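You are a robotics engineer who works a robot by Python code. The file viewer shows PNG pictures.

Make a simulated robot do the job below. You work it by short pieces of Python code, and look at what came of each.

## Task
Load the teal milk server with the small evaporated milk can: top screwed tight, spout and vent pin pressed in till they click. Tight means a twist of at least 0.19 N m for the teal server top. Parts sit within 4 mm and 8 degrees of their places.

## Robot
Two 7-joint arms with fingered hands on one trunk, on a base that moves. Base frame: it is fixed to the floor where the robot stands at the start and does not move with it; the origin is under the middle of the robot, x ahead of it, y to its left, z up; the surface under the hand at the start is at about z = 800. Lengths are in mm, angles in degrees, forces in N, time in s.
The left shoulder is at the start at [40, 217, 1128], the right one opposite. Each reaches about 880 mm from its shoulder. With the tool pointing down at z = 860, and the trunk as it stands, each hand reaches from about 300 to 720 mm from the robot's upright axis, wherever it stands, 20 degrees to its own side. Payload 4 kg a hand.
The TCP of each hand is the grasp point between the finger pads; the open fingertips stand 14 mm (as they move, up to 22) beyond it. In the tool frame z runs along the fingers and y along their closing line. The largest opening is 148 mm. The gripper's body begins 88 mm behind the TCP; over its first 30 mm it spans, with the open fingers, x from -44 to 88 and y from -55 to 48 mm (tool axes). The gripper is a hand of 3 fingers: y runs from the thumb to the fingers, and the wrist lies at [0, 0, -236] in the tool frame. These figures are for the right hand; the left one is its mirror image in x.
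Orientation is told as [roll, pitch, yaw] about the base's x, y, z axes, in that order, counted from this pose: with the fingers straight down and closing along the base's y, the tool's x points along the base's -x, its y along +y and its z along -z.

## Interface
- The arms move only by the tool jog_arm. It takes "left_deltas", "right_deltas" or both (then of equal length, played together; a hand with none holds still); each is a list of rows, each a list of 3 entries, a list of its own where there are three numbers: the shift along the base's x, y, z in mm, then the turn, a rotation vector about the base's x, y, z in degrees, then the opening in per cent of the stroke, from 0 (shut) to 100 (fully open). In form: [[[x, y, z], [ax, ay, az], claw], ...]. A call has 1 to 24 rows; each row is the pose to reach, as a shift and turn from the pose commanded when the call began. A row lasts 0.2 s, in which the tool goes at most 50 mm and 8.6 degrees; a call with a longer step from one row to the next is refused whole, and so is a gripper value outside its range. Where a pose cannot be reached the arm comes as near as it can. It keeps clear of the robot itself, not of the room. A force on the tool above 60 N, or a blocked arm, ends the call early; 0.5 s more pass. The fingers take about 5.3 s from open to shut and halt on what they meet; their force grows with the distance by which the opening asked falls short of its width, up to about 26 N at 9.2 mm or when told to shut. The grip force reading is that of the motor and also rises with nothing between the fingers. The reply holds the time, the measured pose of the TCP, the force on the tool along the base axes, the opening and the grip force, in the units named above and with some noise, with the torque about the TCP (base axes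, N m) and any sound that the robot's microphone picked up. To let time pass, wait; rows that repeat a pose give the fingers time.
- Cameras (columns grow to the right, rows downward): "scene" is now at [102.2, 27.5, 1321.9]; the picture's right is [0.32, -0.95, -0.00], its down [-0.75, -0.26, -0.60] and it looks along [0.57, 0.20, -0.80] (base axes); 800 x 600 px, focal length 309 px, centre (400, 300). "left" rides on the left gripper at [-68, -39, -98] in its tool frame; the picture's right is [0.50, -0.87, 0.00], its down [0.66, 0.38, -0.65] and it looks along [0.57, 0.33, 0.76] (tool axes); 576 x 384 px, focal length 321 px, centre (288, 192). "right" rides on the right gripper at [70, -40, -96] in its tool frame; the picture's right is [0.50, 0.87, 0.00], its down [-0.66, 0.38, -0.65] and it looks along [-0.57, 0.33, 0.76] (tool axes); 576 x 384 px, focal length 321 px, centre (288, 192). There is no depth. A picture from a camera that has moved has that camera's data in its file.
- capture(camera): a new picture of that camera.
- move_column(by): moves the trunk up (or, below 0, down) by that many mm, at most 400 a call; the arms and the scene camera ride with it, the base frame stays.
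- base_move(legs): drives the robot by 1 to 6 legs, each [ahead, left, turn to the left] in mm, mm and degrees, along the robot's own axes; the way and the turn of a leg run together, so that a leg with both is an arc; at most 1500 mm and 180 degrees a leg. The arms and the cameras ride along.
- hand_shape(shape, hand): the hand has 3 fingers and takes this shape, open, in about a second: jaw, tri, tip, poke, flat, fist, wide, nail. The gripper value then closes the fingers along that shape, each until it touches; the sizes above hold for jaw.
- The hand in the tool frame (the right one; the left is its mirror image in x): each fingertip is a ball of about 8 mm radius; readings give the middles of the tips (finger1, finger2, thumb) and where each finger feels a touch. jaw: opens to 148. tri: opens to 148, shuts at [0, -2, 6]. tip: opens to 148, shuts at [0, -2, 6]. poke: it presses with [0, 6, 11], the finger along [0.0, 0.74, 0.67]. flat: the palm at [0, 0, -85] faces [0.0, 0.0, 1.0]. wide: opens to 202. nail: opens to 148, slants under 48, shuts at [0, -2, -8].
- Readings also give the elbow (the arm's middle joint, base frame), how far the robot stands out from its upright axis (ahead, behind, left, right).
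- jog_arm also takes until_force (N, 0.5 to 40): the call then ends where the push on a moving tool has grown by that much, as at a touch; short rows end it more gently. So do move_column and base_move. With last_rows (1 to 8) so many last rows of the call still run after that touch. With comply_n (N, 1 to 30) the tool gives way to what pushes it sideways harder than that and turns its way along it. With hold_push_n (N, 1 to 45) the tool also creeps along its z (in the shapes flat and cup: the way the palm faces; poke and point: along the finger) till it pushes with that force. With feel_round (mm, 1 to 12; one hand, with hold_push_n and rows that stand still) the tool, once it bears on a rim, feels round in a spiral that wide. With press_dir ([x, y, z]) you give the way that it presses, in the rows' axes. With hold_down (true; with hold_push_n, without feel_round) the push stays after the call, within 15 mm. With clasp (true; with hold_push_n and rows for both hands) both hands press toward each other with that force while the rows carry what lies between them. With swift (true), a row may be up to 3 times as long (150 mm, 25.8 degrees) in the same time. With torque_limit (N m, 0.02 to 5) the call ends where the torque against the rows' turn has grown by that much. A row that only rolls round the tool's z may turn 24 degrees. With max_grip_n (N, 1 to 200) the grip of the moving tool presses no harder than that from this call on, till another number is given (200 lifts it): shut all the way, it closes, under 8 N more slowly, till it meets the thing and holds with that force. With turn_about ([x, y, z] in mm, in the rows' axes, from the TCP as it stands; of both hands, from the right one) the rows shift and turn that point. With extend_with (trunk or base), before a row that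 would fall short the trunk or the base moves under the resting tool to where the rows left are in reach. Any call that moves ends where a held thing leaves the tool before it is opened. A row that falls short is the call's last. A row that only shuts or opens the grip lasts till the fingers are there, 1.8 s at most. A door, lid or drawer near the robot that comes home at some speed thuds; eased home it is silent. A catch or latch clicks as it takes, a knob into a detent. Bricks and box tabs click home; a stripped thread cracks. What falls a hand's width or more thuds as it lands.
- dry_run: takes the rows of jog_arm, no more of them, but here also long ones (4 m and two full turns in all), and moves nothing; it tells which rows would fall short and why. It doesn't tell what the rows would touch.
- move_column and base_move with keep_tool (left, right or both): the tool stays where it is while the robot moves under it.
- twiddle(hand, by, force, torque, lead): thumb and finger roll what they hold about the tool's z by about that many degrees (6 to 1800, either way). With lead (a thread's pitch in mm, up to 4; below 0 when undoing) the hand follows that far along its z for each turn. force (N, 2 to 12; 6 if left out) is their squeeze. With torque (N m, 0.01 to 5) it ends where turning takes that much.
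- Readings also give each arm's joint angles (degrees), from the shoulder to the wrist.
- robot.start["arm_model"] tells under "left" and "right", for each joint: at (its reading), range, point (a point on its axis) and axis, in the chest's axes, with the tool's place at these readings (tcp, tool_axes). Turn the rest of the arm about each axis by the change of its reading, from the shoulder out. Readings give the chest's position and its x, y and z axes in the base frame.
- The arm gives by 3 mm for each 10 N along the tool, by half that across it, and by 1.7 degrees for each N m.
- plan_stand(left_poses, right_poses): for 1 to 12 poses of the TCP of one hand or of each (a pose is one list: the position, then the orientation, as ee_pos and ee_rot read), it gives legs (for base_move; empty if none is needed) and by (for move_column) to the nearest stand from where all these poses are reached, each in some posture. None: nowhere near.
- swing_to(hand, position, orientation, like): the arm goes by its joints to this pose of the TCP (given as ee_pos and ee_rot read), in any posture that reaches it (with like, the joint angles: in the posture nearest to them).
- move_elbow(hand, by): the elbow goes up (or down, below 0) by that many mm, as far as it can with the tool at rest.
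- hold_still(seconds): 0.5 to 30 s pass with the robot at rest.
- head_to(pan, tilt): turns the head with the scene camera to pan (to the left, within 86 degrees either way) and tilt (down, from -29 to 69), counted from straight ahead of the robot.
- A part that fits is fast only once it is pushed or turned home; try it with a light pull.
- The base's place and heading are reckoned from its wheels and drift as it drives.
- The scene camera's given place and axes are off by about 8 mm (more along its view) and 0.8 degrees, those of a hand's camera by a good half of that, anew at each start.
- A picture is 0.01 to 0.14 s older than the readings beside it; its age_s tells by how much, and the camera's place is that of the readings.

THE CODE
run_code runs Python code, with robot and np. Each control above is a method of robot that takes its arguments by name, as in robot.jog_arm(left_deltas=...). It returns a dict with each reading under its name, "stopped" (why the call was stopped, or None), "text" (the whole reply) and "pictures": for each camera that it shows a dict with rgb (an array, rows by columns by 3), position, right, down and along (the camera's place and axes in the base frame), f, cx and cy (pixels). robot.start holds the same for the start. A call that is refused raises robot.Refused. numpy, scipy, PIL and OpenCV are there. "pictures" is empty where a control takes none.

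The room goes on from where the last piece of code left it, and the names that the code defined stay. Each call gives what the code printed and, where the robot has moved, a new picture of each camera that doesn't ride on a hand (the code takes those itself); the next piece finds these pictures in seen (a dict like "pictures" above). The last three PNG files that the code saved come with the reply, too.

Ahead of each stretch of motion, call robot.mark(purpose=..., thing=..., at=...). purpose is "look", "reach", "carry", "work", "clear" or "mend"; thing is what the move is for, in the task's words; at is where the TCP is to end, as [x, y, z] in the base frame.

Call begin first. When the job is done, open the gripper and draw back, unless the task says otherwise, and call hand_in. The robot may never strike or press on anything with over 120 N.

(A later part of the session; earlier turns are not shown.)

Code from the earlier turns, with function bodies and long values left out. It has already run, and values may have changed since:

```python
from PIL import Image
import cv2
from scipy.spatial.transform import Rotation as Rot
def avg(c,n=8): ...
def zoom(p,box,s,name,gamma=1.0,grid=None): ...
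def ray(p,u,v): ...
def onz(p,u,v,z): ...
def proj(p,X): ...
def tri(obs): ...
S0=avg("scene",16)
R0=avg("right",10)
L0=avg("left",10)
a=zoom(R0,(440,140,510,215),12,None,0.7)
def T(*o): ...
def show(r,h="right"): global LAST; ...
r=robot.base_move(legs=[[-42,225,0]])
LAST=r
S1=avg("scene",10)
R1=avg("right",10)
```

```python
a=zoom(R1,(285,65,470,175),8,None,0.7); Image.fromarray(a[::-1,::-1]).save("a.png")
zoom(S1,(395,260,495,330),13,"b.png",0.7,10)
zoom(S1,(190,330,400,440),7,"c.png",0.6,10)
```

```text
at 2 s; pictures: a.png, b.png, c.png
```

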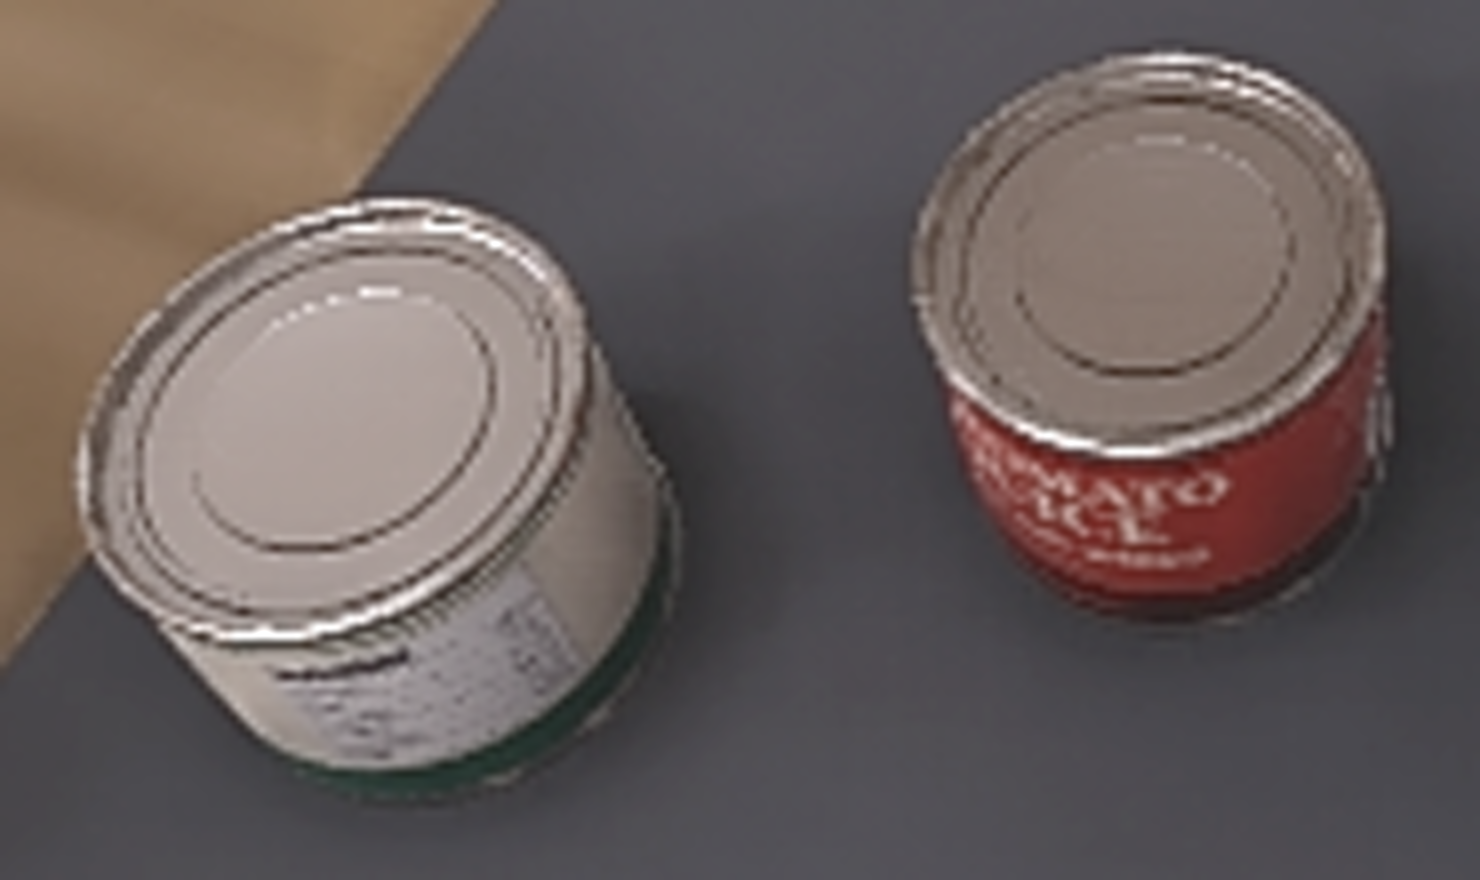

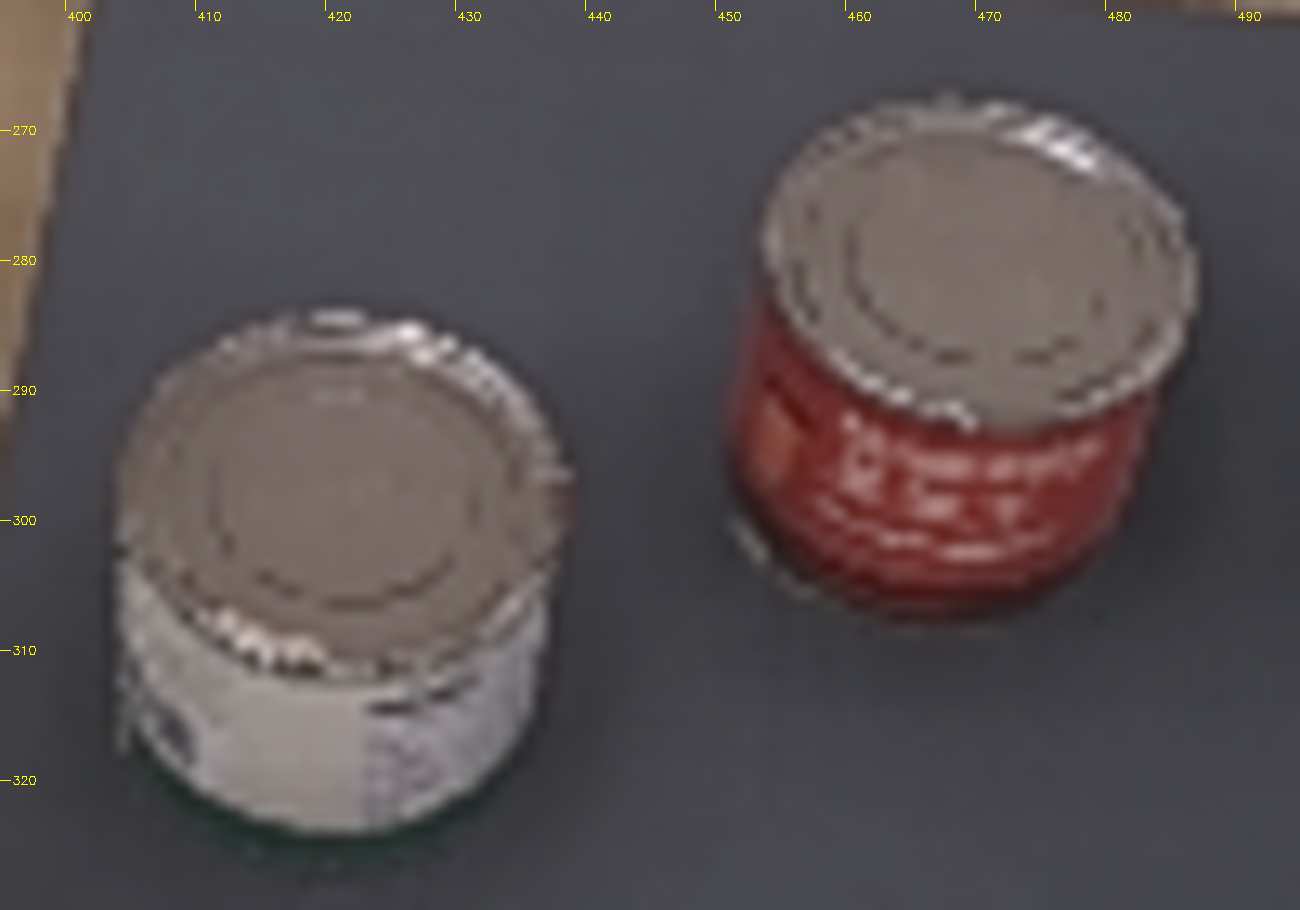

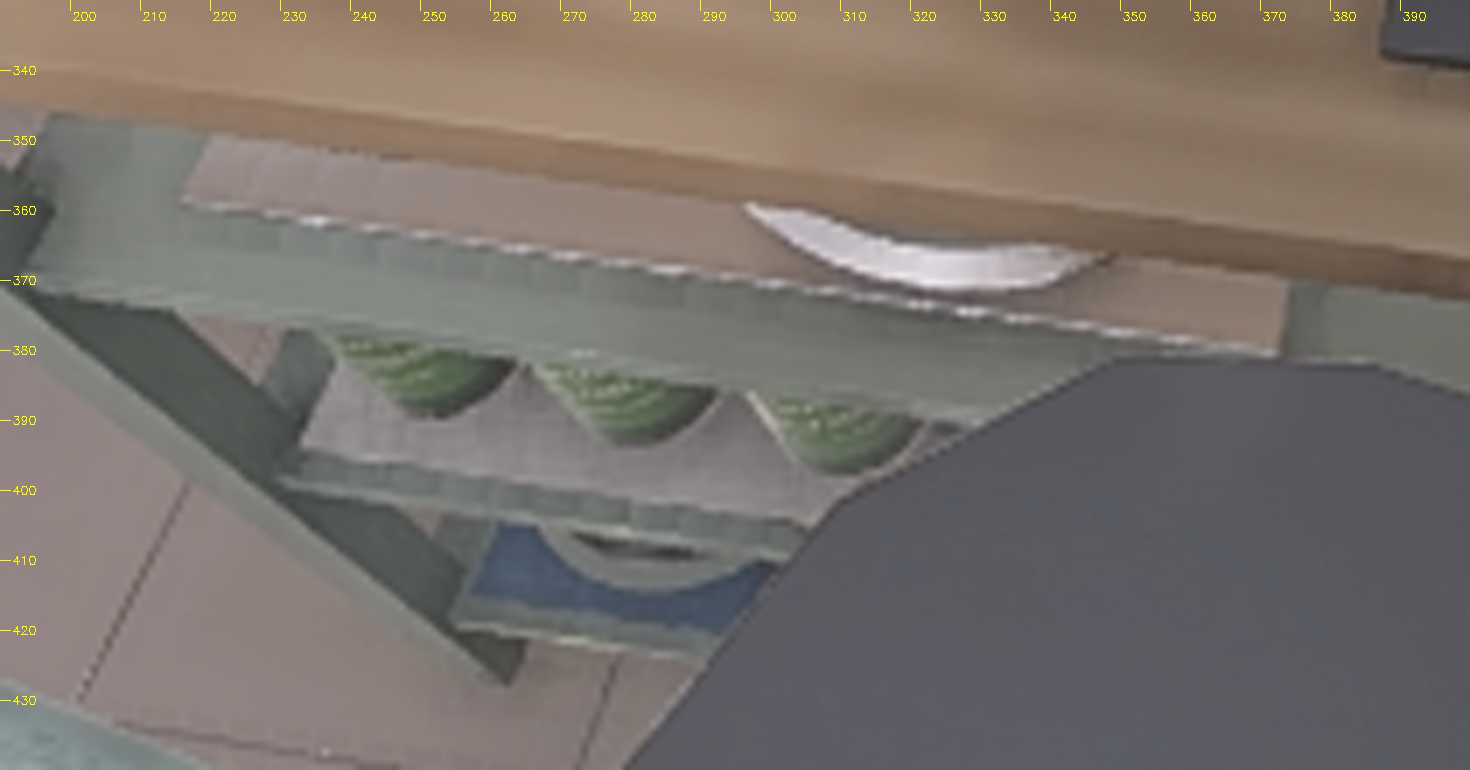

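```python
zoom(R1,(120,0,280,155),7,"a.png",0.7,10)
zoom(S1,(495,260,665,370),8,"b.png",0.7,10)
def tiles(lst,name,h=10,s=16,gamma=0.7,ncol=4):
    ims=[]
    for p,u,v in lst:
        u=int(round(u));v=int(round(v))
        a=np.pad(p["rgb"],((h,h),(h,h),(0,0)))[v:v+2*h,u:u+2*h]
        a=(255*(a/255.)**gamma).astype(np.uint8)
        a=cv2.resize(a,None,fx=s,fy=s,interpolation=cv2.INTER_CUBIC)
        cv2.drawMarker(a,(h*s,h*s),(255,255,0),0,8,1); cv2.putText(a,f"{u},{v}",(4,14),0,0.5,(255,255,0),1)
        ims.append(a)
    while len(ims)%ncol: ims.append(ims[0]*0)
    Image.fromarray(np.vstack([np.hstack(ims[i:i+ncol]) for i in range(0,len(ims),ncol)])).save(name)
tiles([(S0,468,259),(S0,466,347),(S0,277,323),(S0,313,243),(S1,567,268),(S1,589,361),(S1,387,337),(S1,403,252),(R0,289,187),(R0,365,15),(R1,127,146),(R1,380,212)],"c.png")
```

```text
at 2 s; pictures: a.png, b.png, c.png
```

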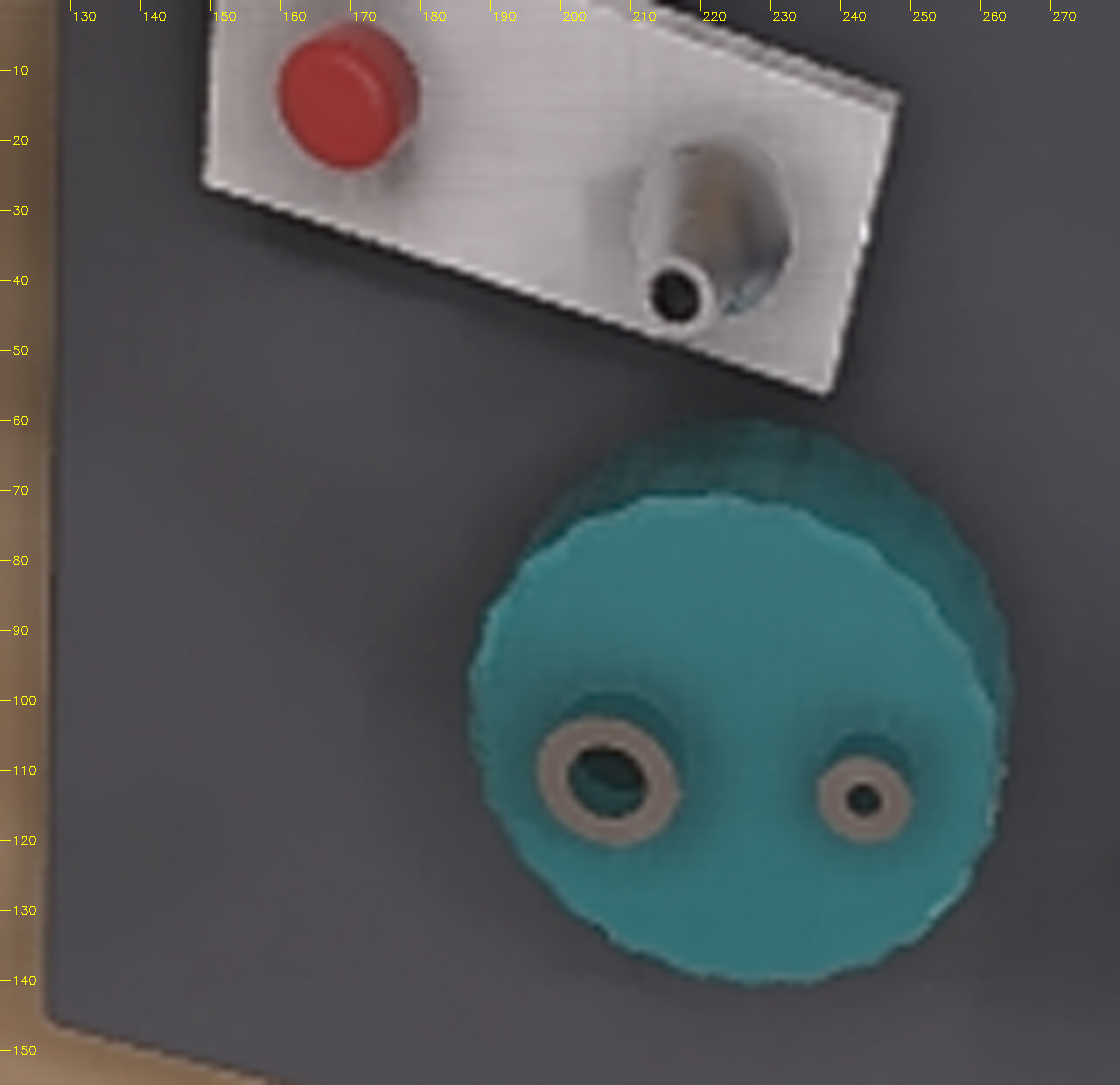

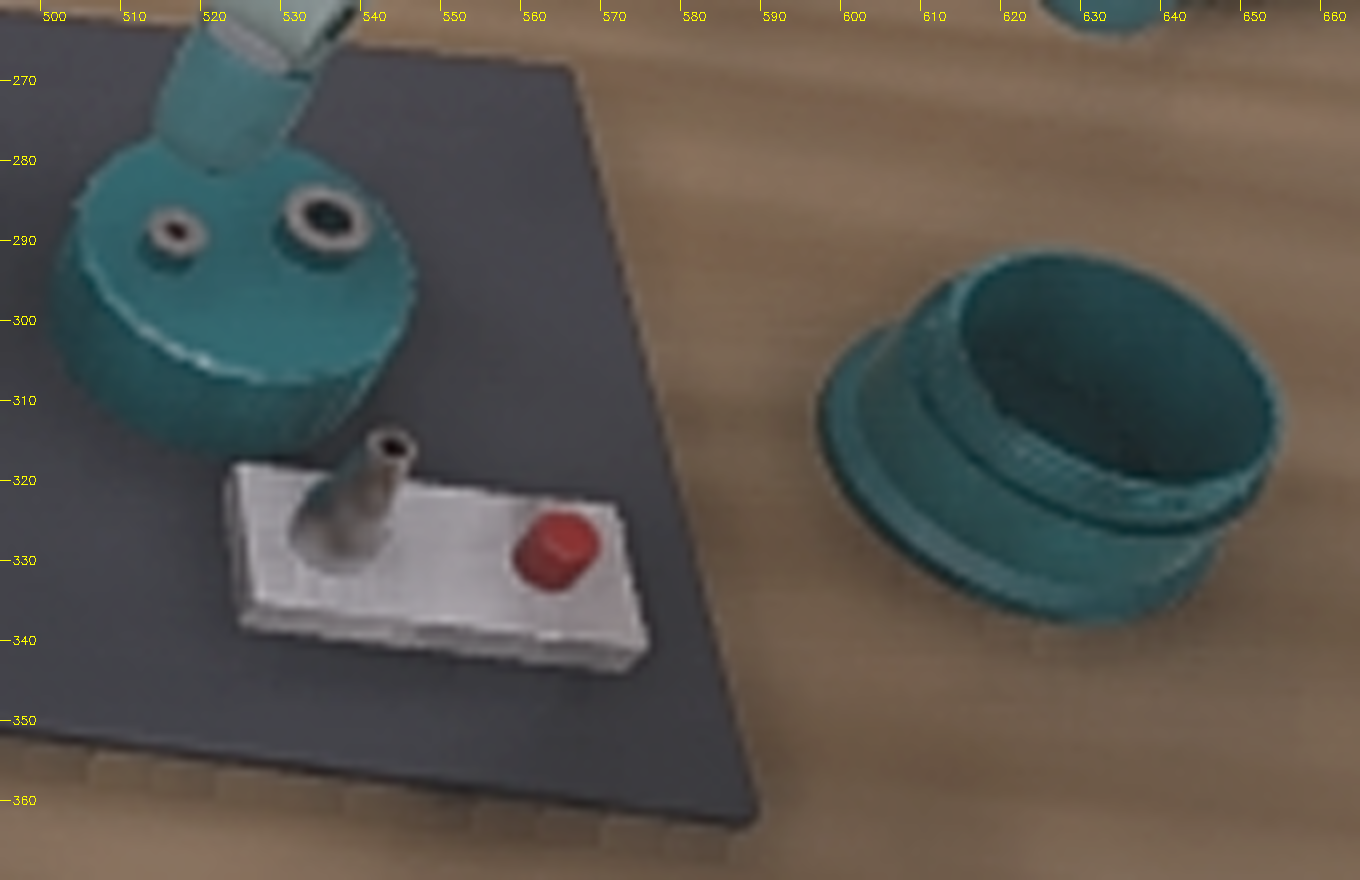

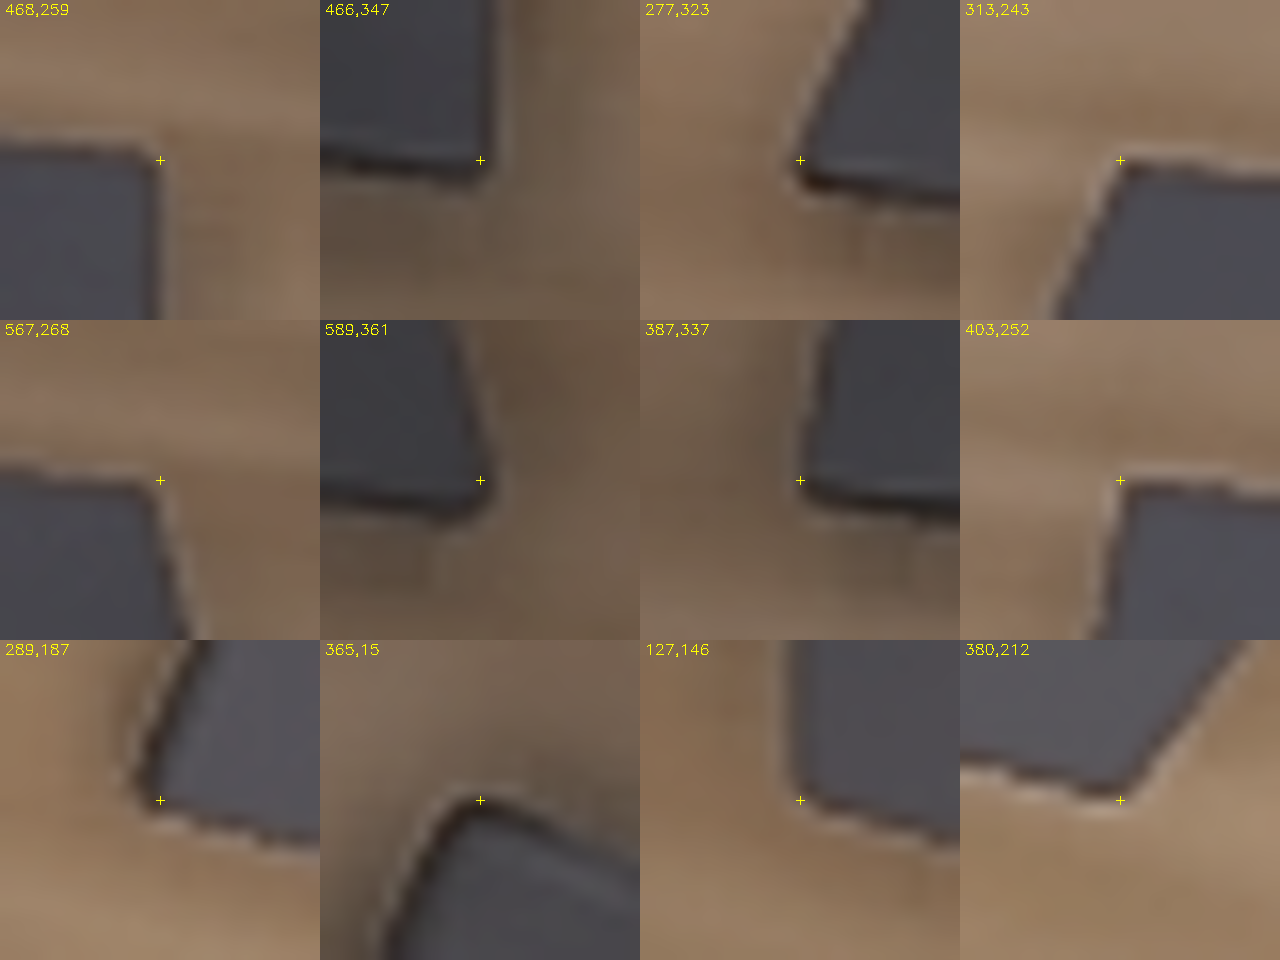

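```python
from scipy.optimize import least_squares
IM={"S0":(S0,"scene",0),"R0":(R0,"right",0),"L0":(L0,"left",0),"S1":(S1,"scene",1),"R1":(R1,"right",1)}
PT={
"big":{"S0":(424,275.7),"R0":(391.6,165.7),"S1":(535.8,287.2),"R1":(206.8,111.5)},
"small":{"S0":(405.2,277.2),"R0":(422.8,167.6),"S1":(517,288.9),"R1":(243.4,114.1)},
"spout":{"S0":(421.5,302.2),"R0":(429.7,114.7),"S1":(544,315.9),"R1":(216.4,42.2)},
"pin":{"S0":(446.3,313.3),"R0":(381.3,89.6),"S1":(565.7,327),"R1":(167.8,15.7)},
"hBR":{"S0":(456.2,310),"R0":(354.7,95),"S1":(572.3,323),"R1":(148.8,26.2)},
"hFR":{"S0":(455.7,327),"R0":(371.7,61.3),"S1":(576.3,340.7)},
"hFL":{"S0":(409.2,321.7),"R0":(443.3,88.3),"S1":(526.3,335.5),"R1":(247.7,16.4)},
"hBL":{"S0":(411.7,305.3),"R0":(423.3,118.5),"S1":(524.5,317.8),"R1":(238.5,56.6)},
"mBR":{"S0":(468,258.5),"S1":(566.4,268.4),"R0":(288.5,187.5),"R1":(126.3,146)},
"mFR":{"S0":(466.9,347),"S1":(589.9,361.5),"R0":(365,16.3)},
"mFL":{"S0":(276.6,323.3),"S1":(387.1,336.8),"L0":(221.3,78.3)},
"mBL":{"S0":(313.1,243),"S1":(403.4,252.1),"R1":(380.2,212.1)},
}
# circles: horizontal; edge points per picture
def zp(box,s,pts,flip=None):
    pts=np.array(pts,float)
    if flip: pts=np.array([(box[2]-box[0])*s,(box[3]-box[1])*s])-pts
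    return pts/s+box[:2]
CI={
"milk":dict(x0=[412,328,850,32],obs={
 "S0":zp((280,245,390,325),12,[(121,495),(200,378),(355,322),(470,355),(525,450),(480,570),(300,640),(170,600)]),
 "S1":zp((395,260,495,330),13,[(118,490),(190,365),(340,310),(490,365),(572,490),(510,625),(345,680),(185,622)]),
 "R1":zp((285,65,470,175),8,[(77,470),(160,310),(390,197),(530,250),(591,360),(500,530),(380,615),(240,645),(120,590)],True),
 "L0":zp((135,0,310,85),7,[(218,20),(250,160),(350,285),(520,349),(660,295),(725,190),(735,80)])}),
"tom":dict(x0=[487,249,850,32],obs={
 "S0":zp((280,245,390,325),12,[(757,300),(830,188),(990,140),(1100,180),(1143,260),(1090,365),(940,422),(810,390)]),
 "S1":zp((395,260,495,330),13,[(762,235),(820,135),(950,98),(1100,135),(1197,280),(1150,380),(1000,428),(850,385)]),
 "R1":zp((285,65,470,175),8,[(913,280),(990,120),(1170,50),(1320,110),(1386,235),(1310,385),(1130,457),(980,405)],True),
 "R0":zp((340,45,520,225),6,[(741,930),(790,845),(900,776),(960,764),(775,982),(850,1003)])}),
"rim":dict(x0=[535,-72,840,36],obs={
 "S0":zp((385,255,545,340),9,[(1008,320),(1050,248),(1140,219),(1290,275),(1349,380),(1310,455),(1210,479),(1080,432)]),
 "S1":zp((495,260,665,370),8,[(952,325),(985,268),(1060,249),(1190,295),(1283,420),(1250,478),(1170,492),(1020,425)]),
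 "R0":zp((200,40,300,145),9,[(108,540),(190,380),(400,303),(620,385),(731,590),(660,780),(440,870),(200,765)])}),
"rimin":dict(x0=[535,-72,840,33],obs={
 "S0":zp((385,255,545,340),9,[(1020,320),(1090,420),(1210,466),(1300,445),(1339,380)]),
 "S1":zp((495,260,665,370),8,[(963,325),(1030,418),(1170,482),(1245,467),(1274,420),(1060,256),(1190,302)]),
 "R0":zp((200,40,300,145),9,[(131,550),(205,397),(400,319),(600,395),(708,590),(640,775),(440,850)])}),
"foot":dict(x0=[535,-72,800,46],obs={
 "S0":zp((385,255,545,340),9,[(922,430),(960,520),(1050,590),(1160,618),(1280,578),(1325,510),(950,362)]),
 "S1":zp((495,260,665,370),8,[(823,410),(860,495),(960,575),(1100,620),(1190,590),(850,348)]),
 "R0":zp((200,40,300,145),9,[(91,390),(170,205),(300,112),(440,90),(620,135),(745,255),(803,440),(775,580)])}),
"cap":dict(x0=[508,133,835,39],obs={
 "S0":zp((385,255,545,340),9,[(90,228),(150,128),(265,92),(390,125),(452,225),(400,315),(275,355),(150,322)]),
 "S1":zp((495,260,665,370),8,[(78,230),(110,160),(370,200),(415,290),(375,360),(275,383),(150,340)]),
 "R0":zp((340,45,520,225),6,[(183,725),(250,600),(430,528),(545,565),(591,660),(510,790),(340,853),(225,815)]),
 "R1":zp((120,0,280,155),7,[(469,690),(530,555),(710,493),(900,565),(1003,770),(940,915),(760,984),(560,900)])}),
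"capbot":dict(x0=[508,133,800,39],obs={
 "S0":zp((385,255,545,340),9,[(100,340),(150,410),(230,440),(380,420),(430,360)]),
 "S1":zp((495,260,665,370),8,[(52,300),(90,390),(160,440),(240,456),(320,440)]),
 "R0":zp((340,45,520,225),6,[(155,640),(190,550),(280,475),(400,445),(490,470)]),
 "R1":zp((120,0,280,155),7,[(570,490),(650,435),(750,418),(880,460),(980,570),(1015,680)])}),
}
CAL={c:np.zeros(6) for c in ["scene","right","left"]}
def corr(p,c6,odo=None,j=None):
    A=np.stack([p["right"],p["down"],p["along"]],1)
    pos=p["position"]+A@c6[:3]; A=A@Rot.from_rotvec(np.radians(c6[3:])).as_matrix()
    if j is not None:
        pos=pos+j[:3]; A=Rot.from_rotvec(np.radians(j[3:])).as_matrix()@A
    if odo is not None:
        Q=Rot.from_rotvec([0,0,np.radians(odo[2])]).as_matrix(); pos=Q@pos+[odo[0],odo[1],0]; A=Q@A
    q=dict(p); q.update(position=pos,right=A[:,0],down=A[:,1],along=A[:,2]); return q
def circ_res(p,c,uv):
    uv=np.asarray(uv,float)
    def f(uv):
        d=p["along"]+np.outer((uv[:,0]-p["cx"])/p["f"],p["right"])+np.outer((uv[:,1]-p["cy"])/p["f"],p["down"])
        X=p["position"]+d*((c[2]-p["position"][2])/d[:,2])[:,None]
        return np.hypot(X[:,0]-c[0],X[:,1]-c[1])-c[3]
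    e=f(uv); g=np.hypot(f(uv+[.1,0])-e,f(uv+[0,.1])-e)*10
    return e/g
EXTRA=lambda W,C,cal:[]
def BA(verbose=True):
    global CAL,W,C,CP
    ims=list(IM);pts=list(PT);cis=list(CI)
    x0=np.concatenate([np.zeros(21+6*len(ims))]+[tri([(IM[i][0],*uv) for i,uv in PT[k].items()])[0] for k in pts]+[CI[k]["x0"] for k in cis])
    def un(x):
        cal={"scene":x[:6],"right":x[6:12],"left":x[12:18]};odo=x[18:21];o=21
        J=x[o:o+6*len(ims)].reshape(-1,6);o+=6*len(ims)
        cp={i:corr(IM[i][0],cal[IM[i][1]],odo if IM[i][2]==0 else None,J[n]) for n,i in enumerate(ims)}
        W={k:x[o+3*n:o+3*n+3] for n,k in enumerate(pts)};o+=3*len(pts)
        C={k:x[o+4*n:o+4*n+4] for n,k in enumerate(cis)}
        return cal,odo,J,cp,W,C
    def res(x):
        cal,odo,J,cp,W,C=un(x)
        r=[cal["scene"]/[5,5,8,.6,.6,.6],cal["right"]/[3,3,4,.35,.35,.35],cal["left"]/[3,3,4,.35,.35,.35],odo/[4,5,.4],(J/[.4,.4,.4,.07,.07,.07]).ravel()]
        for k in pts:
            for i,uv in PT[k].items(): r.append((proj(cp[i],W[k])-uv)/0.4)
        for k in cis:
            for i,uv in CI[k]["obs"].items(): r.append(circ_res(cp[i],C[k],uv)/0.5)
        for g in (["mBR","mFR","mFL","mBL"],["hBR","hFR","hFL","hBL"]):
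            z=np.array([W[k][2] for k in g]); r.append((z-z.mean())/0.2)
        r.append([(C["rim"][2]-C["rimin"][2])/.2,(C["capbot"][2]-W["mBR"][2])/.5])
        for a,b in [("rim","rimin"),("rim","foot"),("cap","capbot")]: r.append((C[a][:2]-C[b][:2])/.2)
        r+=EXTRA(W,C,cal)
        return np.concatenate(r)
    s=least_squares(res,x0,loss="soft_l1",f_scale=1.5,x_scale="jac")
    CAL,odo,J,CP,W,C=un(s.x)
    sd=un(np.sqrt(np.diag(np.linalg.inv(s.jac.T@s.jac))))
    if verbose:
        print("rms",np.sqrt(np.mean(s.fun**2)),CAL,"sd right",sd[0]["right"],"odo",odo)
        for k in W: print(k,W[k],sd[4][k],max(np.abs(proj(CP[i],W[k])-uv).max() for i,uv in PT[k].items()).round(1))
        for k in C: print(k,C[k],sd[5][k],max(np.abs(circ_res(CP[i],C[k],uv)).max() for i,uv in CI[k]["obs"].items()).round(1))
BA()
```

```text
rms 0.6026897124526215 {'scene': array([ 2.17,  2.98, -4.07,  0.01,  0.1 ,  0.23]), 'right': array([ 0.15,  3.01,  3.95, -0.29,  0.06,  0.48]), 'left': array([ 1.52,  0.94,  1.58, -0.33,  0.13,  0.05])} sd right [2.62 2.89 3.27 0.22 0.22 0.25] odo [ 1.48 -2.74  0.04]
big [520.72 112.41 843.09] [3.65 3.17 5.02] 0.2
small [504.1  147.94 843.22] [3.51 2.95 5.02] 0.2
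spout [446.19  96.07 852.12] [3.24 3.13 4.87] 0.2
pin [456.21  46.75 824.22] [3.39 3.51 5.12] 0.2
hBR [479.03  30.53 812.03] [3.55 3.68 5.21] 0.4
hFR [439.63  22.93 812.03] [3.39 3.68 5.21] 0.3
hFL [422.96 112.48 811.96] [3.17 3.03 5.21] 0.4
hBL [462.11 120.07 812.04] [3.32 3.04 5.21] 0.3
mBR [644.33  37.59 800.01] [4.82 3.96 5.36] 0.2
mFR [410.15  -6.58 799.95] [3.37 3.89 5.35] 0.5
mFL [340.74 366.72 799.92] [2.96 2.98 5.36] 0.3
mBL [575.2  411.   799.94] [4.1  3.56 5.36] 0.3
milk [411.5  321.48 856.96  32.86] [2.9  2.64 4.82 0.42] 1.3
tom [485.84 241.8  856.86  32.85] [3.3  2.67 4.9  0.42] 0.6
rim [539.39 -73.94 838.17  36.65] [4.11 4.64 5.06 0.46] 0.6
rimin [539.42 -73.98 838.22  34.21] [4.11 4.63 5.06 0.44] 0.8
foot [539.36 -73.89 796.26  46.11] [4.11 4.64 5.47 0.59] 0.8
cap [512.62 128.86 833.24  41.37] [3.57 3.06 5.07 0.5 ] 0.8
capbot [512.58 128.91 800.41  41.02] [3.58 3.07 5.37 0.59] 0.9
at 2 s; pictures: none, as the robot has not moved
```

```python
from scipy.interpolate import PchipInterpolator
R_0=np.diag([-1.,1,-1])
def Rm(rpy): return Rot.from_euler("xyz",rpy,degrees=True)
def pose(h="right"): return np.array(LAST[h+"_ee_pos"],float),np.array(LAST[h+"_ee_rot"],float)
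YAW=0.0
def pc(mm): return float(np.clip(mm/148*100,0,100))
def rows_to(wps,dyaw=0,g=None,n=None,vmax=42,yawspan=(0,1),level=True):
    p0,r0=pose()
    P=np.vstack([p0]+[np.array(w,float) for w in wps]); d=np.r_[0,np.cumsum(np.linalg.norm(np.diff(P,axis=0),axis=1)+1e-6)]
    f=PchipInterpolator(d/d[-1],P)
    tilt=(Rm([0,0,r0[2]])*Rm(r0).inv()).as_rotvec() if level else np.zeros(3)
    for N in ([n] if n else range(2,25)):
        t=np.arange(1,N+1)/N; s=0.55*t+0.45*(3*t**2-2*t**3)
        Q=f(s)-p0; sy=np.clip((s-yawspan[0])/(yawspan[1]-yawspan[0]),0,1)
        if np.linalg.norm(np.diff(np.vstack([[0,0,0],Q]),axis=0),axis=1).max()<=vmax and np.abs(np.diff(np.r_[0,sy*dyaw])).max()<=8.4: break
    return [[list(map(float,q)),list(map(float,np.degrees((Rot.from_rotvec([0,0,np.radians(dyaw*y)])*Rot.from_rotvec(tilt*k)).as_rotvec()))),g] for q,y,k in zip(Q,sy,s)]
def shot(name,cam="right",n=6):
    p=avg(cam,n); p["tcp"]=pose(); globals()[name]=p; return p
def cc(p,cam="right"): return corr(p,CAL[cam])
def circ(c,n=90):
    a=np.linspace(0,2*np.pi,n); return np.c_[c[0]+c[3]*np.cos(a),c[1]+c[3]*np.sin(a),c[2]+0*a]
def over(p,box,s,name,cs=(),ps=(),gamma=0.7,grid=10):
    a=zoom(p,box,s,None,gamma,grid)
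    for c in cs:
        X=circ(c,60)
        if ((X-p["position"])@p["along"]).min()<5: continue
        for q in (proj(p,X)-box[:2])*s: cv2.circle(a,(int(round(q[0])),int(round(q[1]))),1,(255,0,255),-1)
    for X in ps:
        if (np.array(X)-p["position"])@p["along"]<5: continue
        q=(proj(p,X)-box[:2])*s; cv2.drawMarker(a,(int(round(q[0])),int(round(q[1]))),(0,255,0),0,9,1)
    Image.fromarray(a).save(name)
rows=rows_to([[411.5,321.5,900]],50,pc(92))
print(len(rows),robot.dry_run(right_deltas=rows)["text"])
robot.mark(purpose="reach",thing="small evaporated milk can",at=[411.5,321.5,900])
show(robot.jog_arm(right_deltas=rows))
shot("R2")
over(cc(R2),(0,0,576,384),2.5,"a.png",C.values(),W.values(),grid=50)
```

```text
8 every row is in reach
right fingertips at the last pose, as now bent (base frame): [[334.0, 291.0, 895.0], [426.0, 399.0, 895.0], [474.0, 266.0, 895.0]]
t 5.2 stopped: None
   ee_pos [411.7, 318.3, 899.3]
   ee_rot [0.0, -0.1, 49.6]
   contact_force [-0.1, 0.1, -0.2]
   moment [-0.02, 0.01, -0.03]
   gripper_width 92.7
   gripper_force 0.0
   fingertips [[45.9, 27.3, 6.1], [-45.8, 26.9, 6.3], [-0.1, -53.9, 5.8]]
   joint angles [94.0, -1.3, -93.5, 86.2, -119.0, 104.7, 94.8]
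  | right joints allow a turn about the tool's z of: [100.0, -270.0]
at 5 s; pictures: scene, a.png
```

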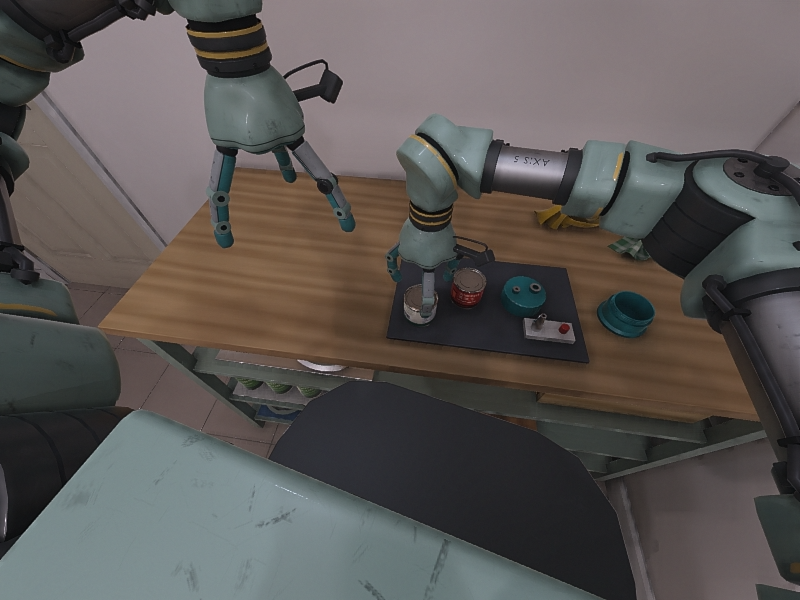

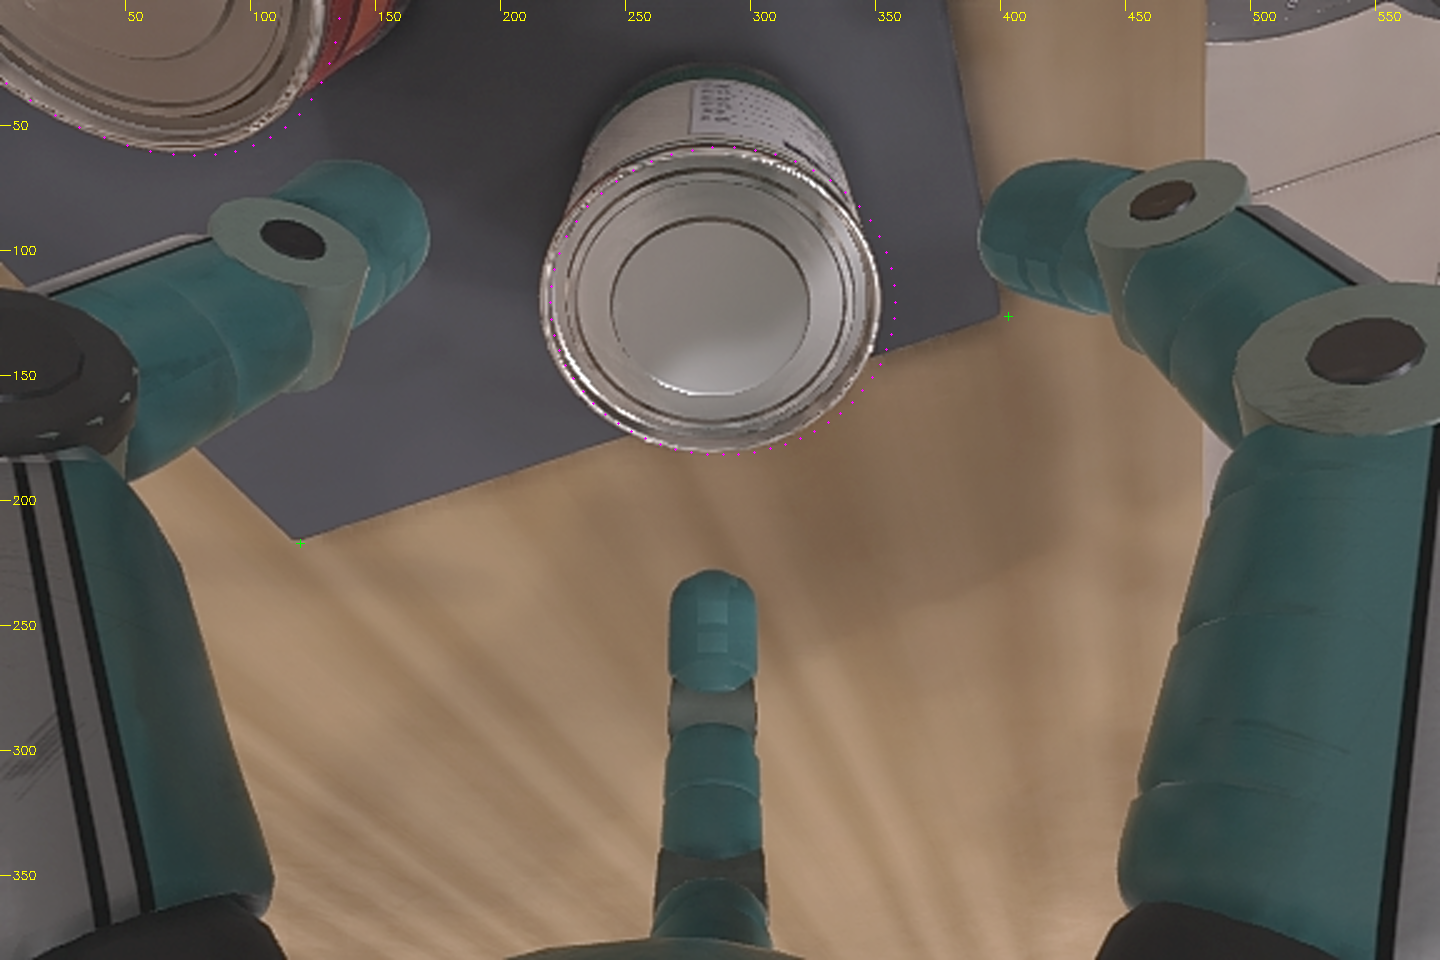

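```python
IM["R2"]=(R2,"right",1)
F=(0,0,576,384)
CI["milk"]["obs"]["R2"]=zp(F,2.5,[(540,300),(592,195),(712,147),(832,190),(882,300),(835,405),(712,452),(590,407)])
CI["tom"]["obs"]["R2"]=zp(F,2.5,[(180,152),(60,120),(280,120),(326,10)])
PT["mFL"]["R2"]=(1001/2.5,314/2.5); PT["mBL"]["R2"]=(293/2.5,541/2.5)
def toolcam(p):
    t,r=p["tcp"]; A=Rm(r).as_matrix()@R_0
    q=dict(p); q.update(position=A.T@(p["position"]-t),right=A.T@p["right"],down=A.T@p["down"],along=A.T@p["along"]); return q
TC=toolcam(R2); print({k:TC[k] for k in ["position","right","down","along"]}); print(R1["position"],S1["position"],seen["scene"]["position"])
def EXTRA(W,C,cal):
    q=corr(TC,cal["right"]); out=[]
    for tips,um,dv,u2 in [([[45.9,27.3,6.1],[-45.8,26.9,6.3],[-0.1,-53.9,5.8]],281.5,0,285.2),([[70.8,40.8,5.7],[-70.8,41.0,5.8],[-0.3,-82.3,5.2]],281.4,-1.8,285.0)]:
        a=proj(q,np.array(tips)); out.append([((a[0,0]+a[2,0])/2-um)/1.2,(a[0,1]-a[2,1]-dv)/2,(a[1,0]-u2)/0.8])
    return out
BA()
over(CP["R2"],(200,10,380,195),6,"a.png",[C["milk"],np.r_[C["milk"][:2],W["mFL"][2],C["milk"][3]]])
```

```text
{'position': array([ 69.62, -40.35, -94.82]), 'right': array([0.5 , 0.87, 0.  ]), 'down': array([-0.65,  0.38, -0.65]), 'along': array([-0.57,  0.33,  0.76])}
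[ 334.3  105.2 1161.6] [  60.6  248.7 1321.9] [  61.2  247.8 1321.9]
rms 0.622286822738615 {'scene': array([ 1.  ,  2.39, -3.48,  0.06,  0.04,  0.05]), 'right': array([ 1.65,  5.04,  5.06, -0.3 ,  0.13,  0.28]), 'left': array([-0.78,  0.94,  1.92, -0.41,  0.27, -0.1 ])} sd right [0.46 2.31 2.68 0.15 0.15 0.12] odo [ 2.26 -2.73  0.03]
big [522.31 114.89 843.3 ] [1.32 1.12 3.73] 0.2
small [505.59 150.39 843.36] [1.22 1.12 3.72] 0.2
spout [447.79  98.32 852.28] [1.11 0.98 3.67] 0.2
pin [457.98  48.97 824.45] [1.24 1.03 3.74] 0.2
hBR [480.9   32.79 812.2 ] [1.32 1.09 3.71] 0.4
hFR [441.49  25.1  812.2 ] [1.27 1.07 3.71] 0.3
hFL [424.52 114.61 812.12] [1.04 1.   3.71] 0.4
hBL [463.66 122.33 812.21] [1.12 1.05 3.71] 0.3
mBR [646.39  40.36 800.22] [1.78 1.39 3.7 ] 0.2
mFR [412.1   -4.54 800.15] [1.27 1.08 3.7 ] 0.5
mFL [341.23 368.44 800.12] [0.68 1.41 3.69] 0.4
mBL [576.04 413.53 800.14] [1.35 1.84 3.7 ] 0.3
milk [412.36 323.86 856.81  32.76] [0.62 1.22 3.62 0.21] 1.5
tom [486.97 244.21 856.87  32.81] [0.98 1.17 3.62 0.18] 0.6
rim [541.62 -71.48 838.52  36.68] [1.7  1.26 3.73 0.24] 0.6
rimin [541.65 -71.52 838.56  34.24] [1.7  1.26 3.73 0.24] 0.8
foot [541.59 -71.45 796.58  46.13] [1.7  1.27 3.85 0.31] 0.8
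cap [514.17 131.3  833.41  41.4 ] [1.21 1.09 3.69 0.22] 0.8
capbot [514.13 131.35 800.6   41.06] [1.21 1.1  3.74 0.38] 0.9
at 5 s; pictures: a.png
```

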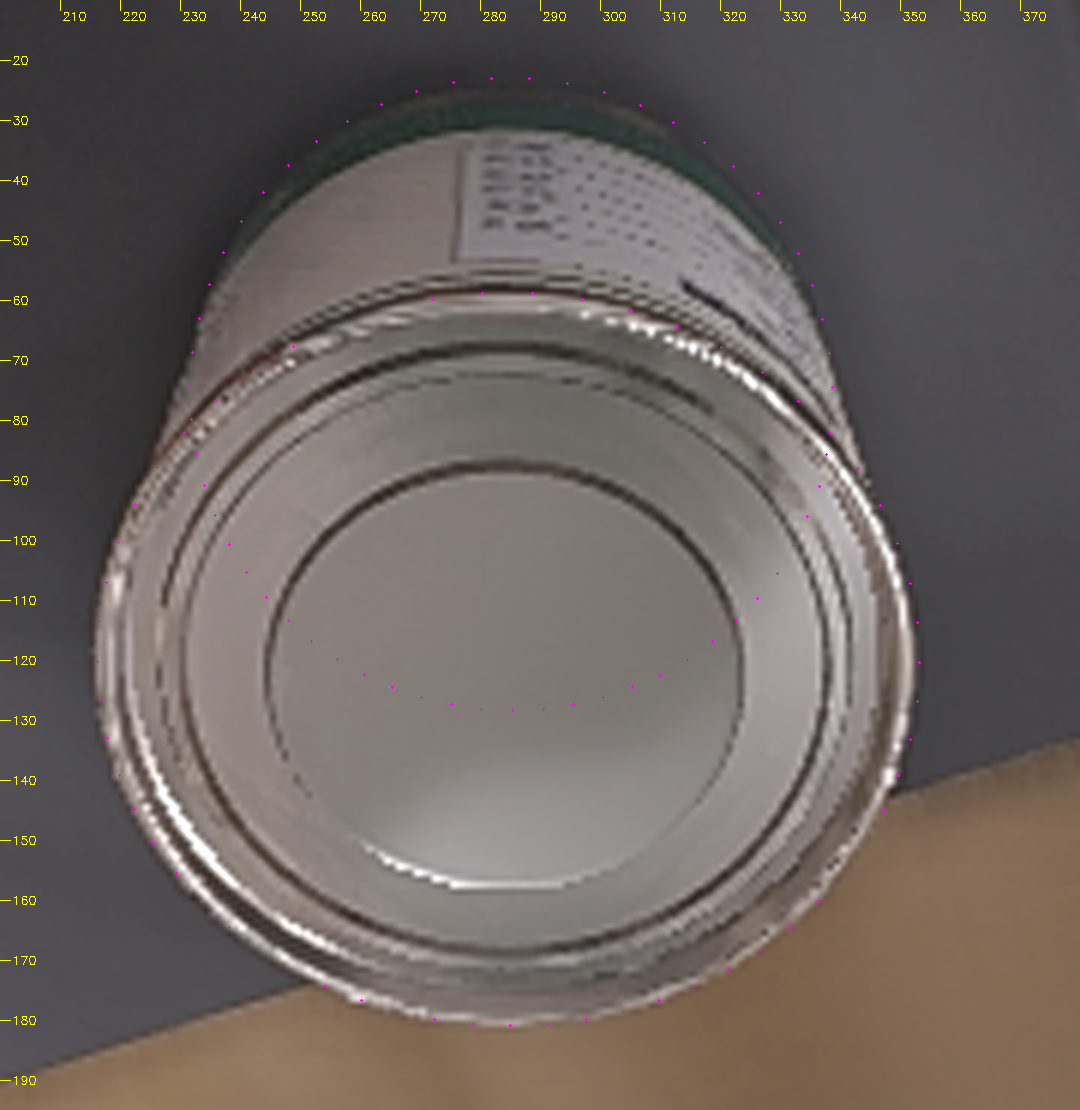

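```python
TIPS=[(np.array([[45.9,27.3,6.1],[-45.8,26.9,6.3],[-0.1,-53.9,5.8]]),[(0,"u",391.2),(0,"v",63.8),(2,"u",171.8),(2,"v",64),(1,"v",228),(1,"u",267.3),(1,"u",303)]),
      (np.array([[70.8,40.8,5.7],[-70.8,41.0,5.8],[-0.3,-82.3,5.2]]),[(0,"u",474.3),(0,"v",18),(2,"u",88.5),(2,"v",19.8),(1,"v",261.2),(1,"u",269),(1,"u",301.2)])]
def tipd(q):
    o=[]
    for tips,L in TIPS:
        for i,k,val in L:
            n=q["right"]-q["along"]*(val-q["cx"])/q["f"] if k=="u" else q["down"]-q["along"]*(val-q["cy"])/q["f"]
            o.append(abs((tips[i]-q["position"])@n/np.linalg.norm(n)))
    return np.array(o)
for dz in [-4,-2,0,2,4]:
    q=corr(TC,CAL["right"]); q["position"]=q["position"]+[0,0,dz]; print(dz,q["position"],tipd(q))
print(tipd(TC))
```

```text
-4 [ 64.28 -35.37 -98.29] [9.03 9.83 8.53 9.46 8.21 9.2  8.79 9.5  8.64 9.82 8.73 9.24 9.22 8.87]
-2 [ 64.28 -35.37 -96.29] [ 9.5  10.5   9.04 10.12  9.69  9.11  8.72 10.26  9.08 10.61  9.18 10.85
  9.14  8.8 ]
0 [ 64.28 -35.37 -94.29] [ 9.97 11.16  9.55 10.79 11.16  9.02  8.64 11.02  9.52 11.4   9.62 12.45
  9.05  8.74]
2 [ 64.28 -35.37 -92.29] [10.44 11.82 10.05 11.45 12.64  8.93  8.56 11.79  9.96 12.18 10.07 14.05
  8.97  8.67]
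4 [ 64.28 -35.37 -90.29] [10.9  12.48 10.56 12.12 14.12  8.84  8.48 12.55 10.4  12.97 10.52 15.66
  8.89  8.6 ]
[10.33 18.45  5.83 17.74 16.45 11.19  7.01 10.23 17.13  6.78 16.76 17.27
 11.13  7.14]
at 5 s; pictures: none, as the robot has not moved
```

```python
def EXTRA(W,C,cal):
    return [(tipd(corr(TC,cal["right"]))-9.0)/0.6]
BA()
```

```text
rms 0.6357443686498014 {'scene': array([ 0.69, -0.04, -6.32,  0.06,  0.09,  0.11]), 'right': array([ 1.9 ,  7.84,  1.88, -0.24,  0.08,  0.34]), 'left': array([-0.66,  2.29, -0.01, -0.49,  0.24, -0.13])} sd right [0.42 0.52 0.6  0.14 0.13 0.14] odo [ 1.92 -2.57  0.03]
big [521.75 114.78 847.64] [1.15 0.69 1.5 ] 0.2
small [505.08 150.26 847.7 ] [1.05 0.68 1.49] 0.2
spout [447.29  98.33 856.64] [0.91 0.61 1.41] 0.2
pin [457.38  49.   828.85] [1.06 0.7  1.53] 0.3
hBR [480.25  32.8  816.61] [1.15 0.76 1.45] 0.4
hFR [440.88  25.19 816.61] [1.11 0.79 1.45] 0.3
hFL [424.02 114.62 816.53] [0.88 0.62 1.45] 0.5
hBL [463.13 122.28 816.62] [0.97 0.64 1.45] 0.3
mBR [645.52  40.15 804.61] [1.71 0.98 1.41] 0.2
mFR [411.48  -4.37 804.54] [1.12 0.87 1.41] 0.5
mFL [341.17 368.24 804.51] [0.65 1.02 1.39] 0.4
mBL [575.65 412.89 804.53] [1.3  1.46 1.41] 0.3
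milk [412.14 323.62 861.23  32.67] [0.51 0.78 1.2  0.21] 1.5
tom [486.62 244.03 861.16  32.78] [0.81 0.63 1.28 0.17] 0.6
rim [540.82 -71.42 842.86  36.64] [1.5  1.01 1.54 0.23] 0.6
rimin [540.85 -71.46 842.9   34.2 ] [1.51 1.01 1.54 0.24] 0.8
foot [540.79 -71.39 800.95  46.1 ] [1.51 1.02 1.75 0.3 ] 0.8
cap [513.61 131.18 837.77  41.34] [1.04 0.64 1.39 0.22] 0.8
capbot [513.57 131.22 805.    41.02] [1.05 0.65 1.48 0.38] 0.9
at 5 s; pictures: none, as the robot has not moved
```

```python
from scipy.optimize import brentq
print("floor z",brentq(lambda z:np.linalg.norm(onz(CP["R0"],252.2,116.4,z)[:2]-C["rim"][:2])-C["rimin"][3],780,830))
robot.mark(purpose="reach",thing="small evaporated milk can",at=[412.1,323.6,859.5])
rows=rows_to([[412.1,323.2,882],[412.1,323.6,859.5]],0,pc(78),n=4)
rows.append([rows[-1][0],rows[-1][1],0])
show(robot.jog_arm(right_deltas=rows,max_grip_n=14))
shot("R3")
over(cc(R3),F,2.5,"a.png",C.values(),W.values(),grid=50)
```

```text
floor z 799.0176679594832
t 8.0 stopped: None
   ee_pos [411.6, 326.1, 861.0]
   ee_rot [0.1, 0.1, 50.1]
   contact_force [0.0, 0.1, 0.1]
   moment [-0.02, -0.01, -0.01]
   gripper_width 59.0
   gripper_force 14.0
   fingertips [[32.8, 19.9, 6.9], [-30.7, 17.2, 5.6], [0.4, -38.0, 5.5]]
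   joint angles [90.2, -2.5, -95.6, 84.5, -121.0, 101.8, 95.2]
  | right_touch: [[29.7, 17.3, 5.8], [-25.3, 15.0, 5.5], [0.8, -33.0, 5.5]]
  | right joints allow a turn about the tool's z of: [100.0, -270.0]
at 8 s; pictures: scene, a.png
```

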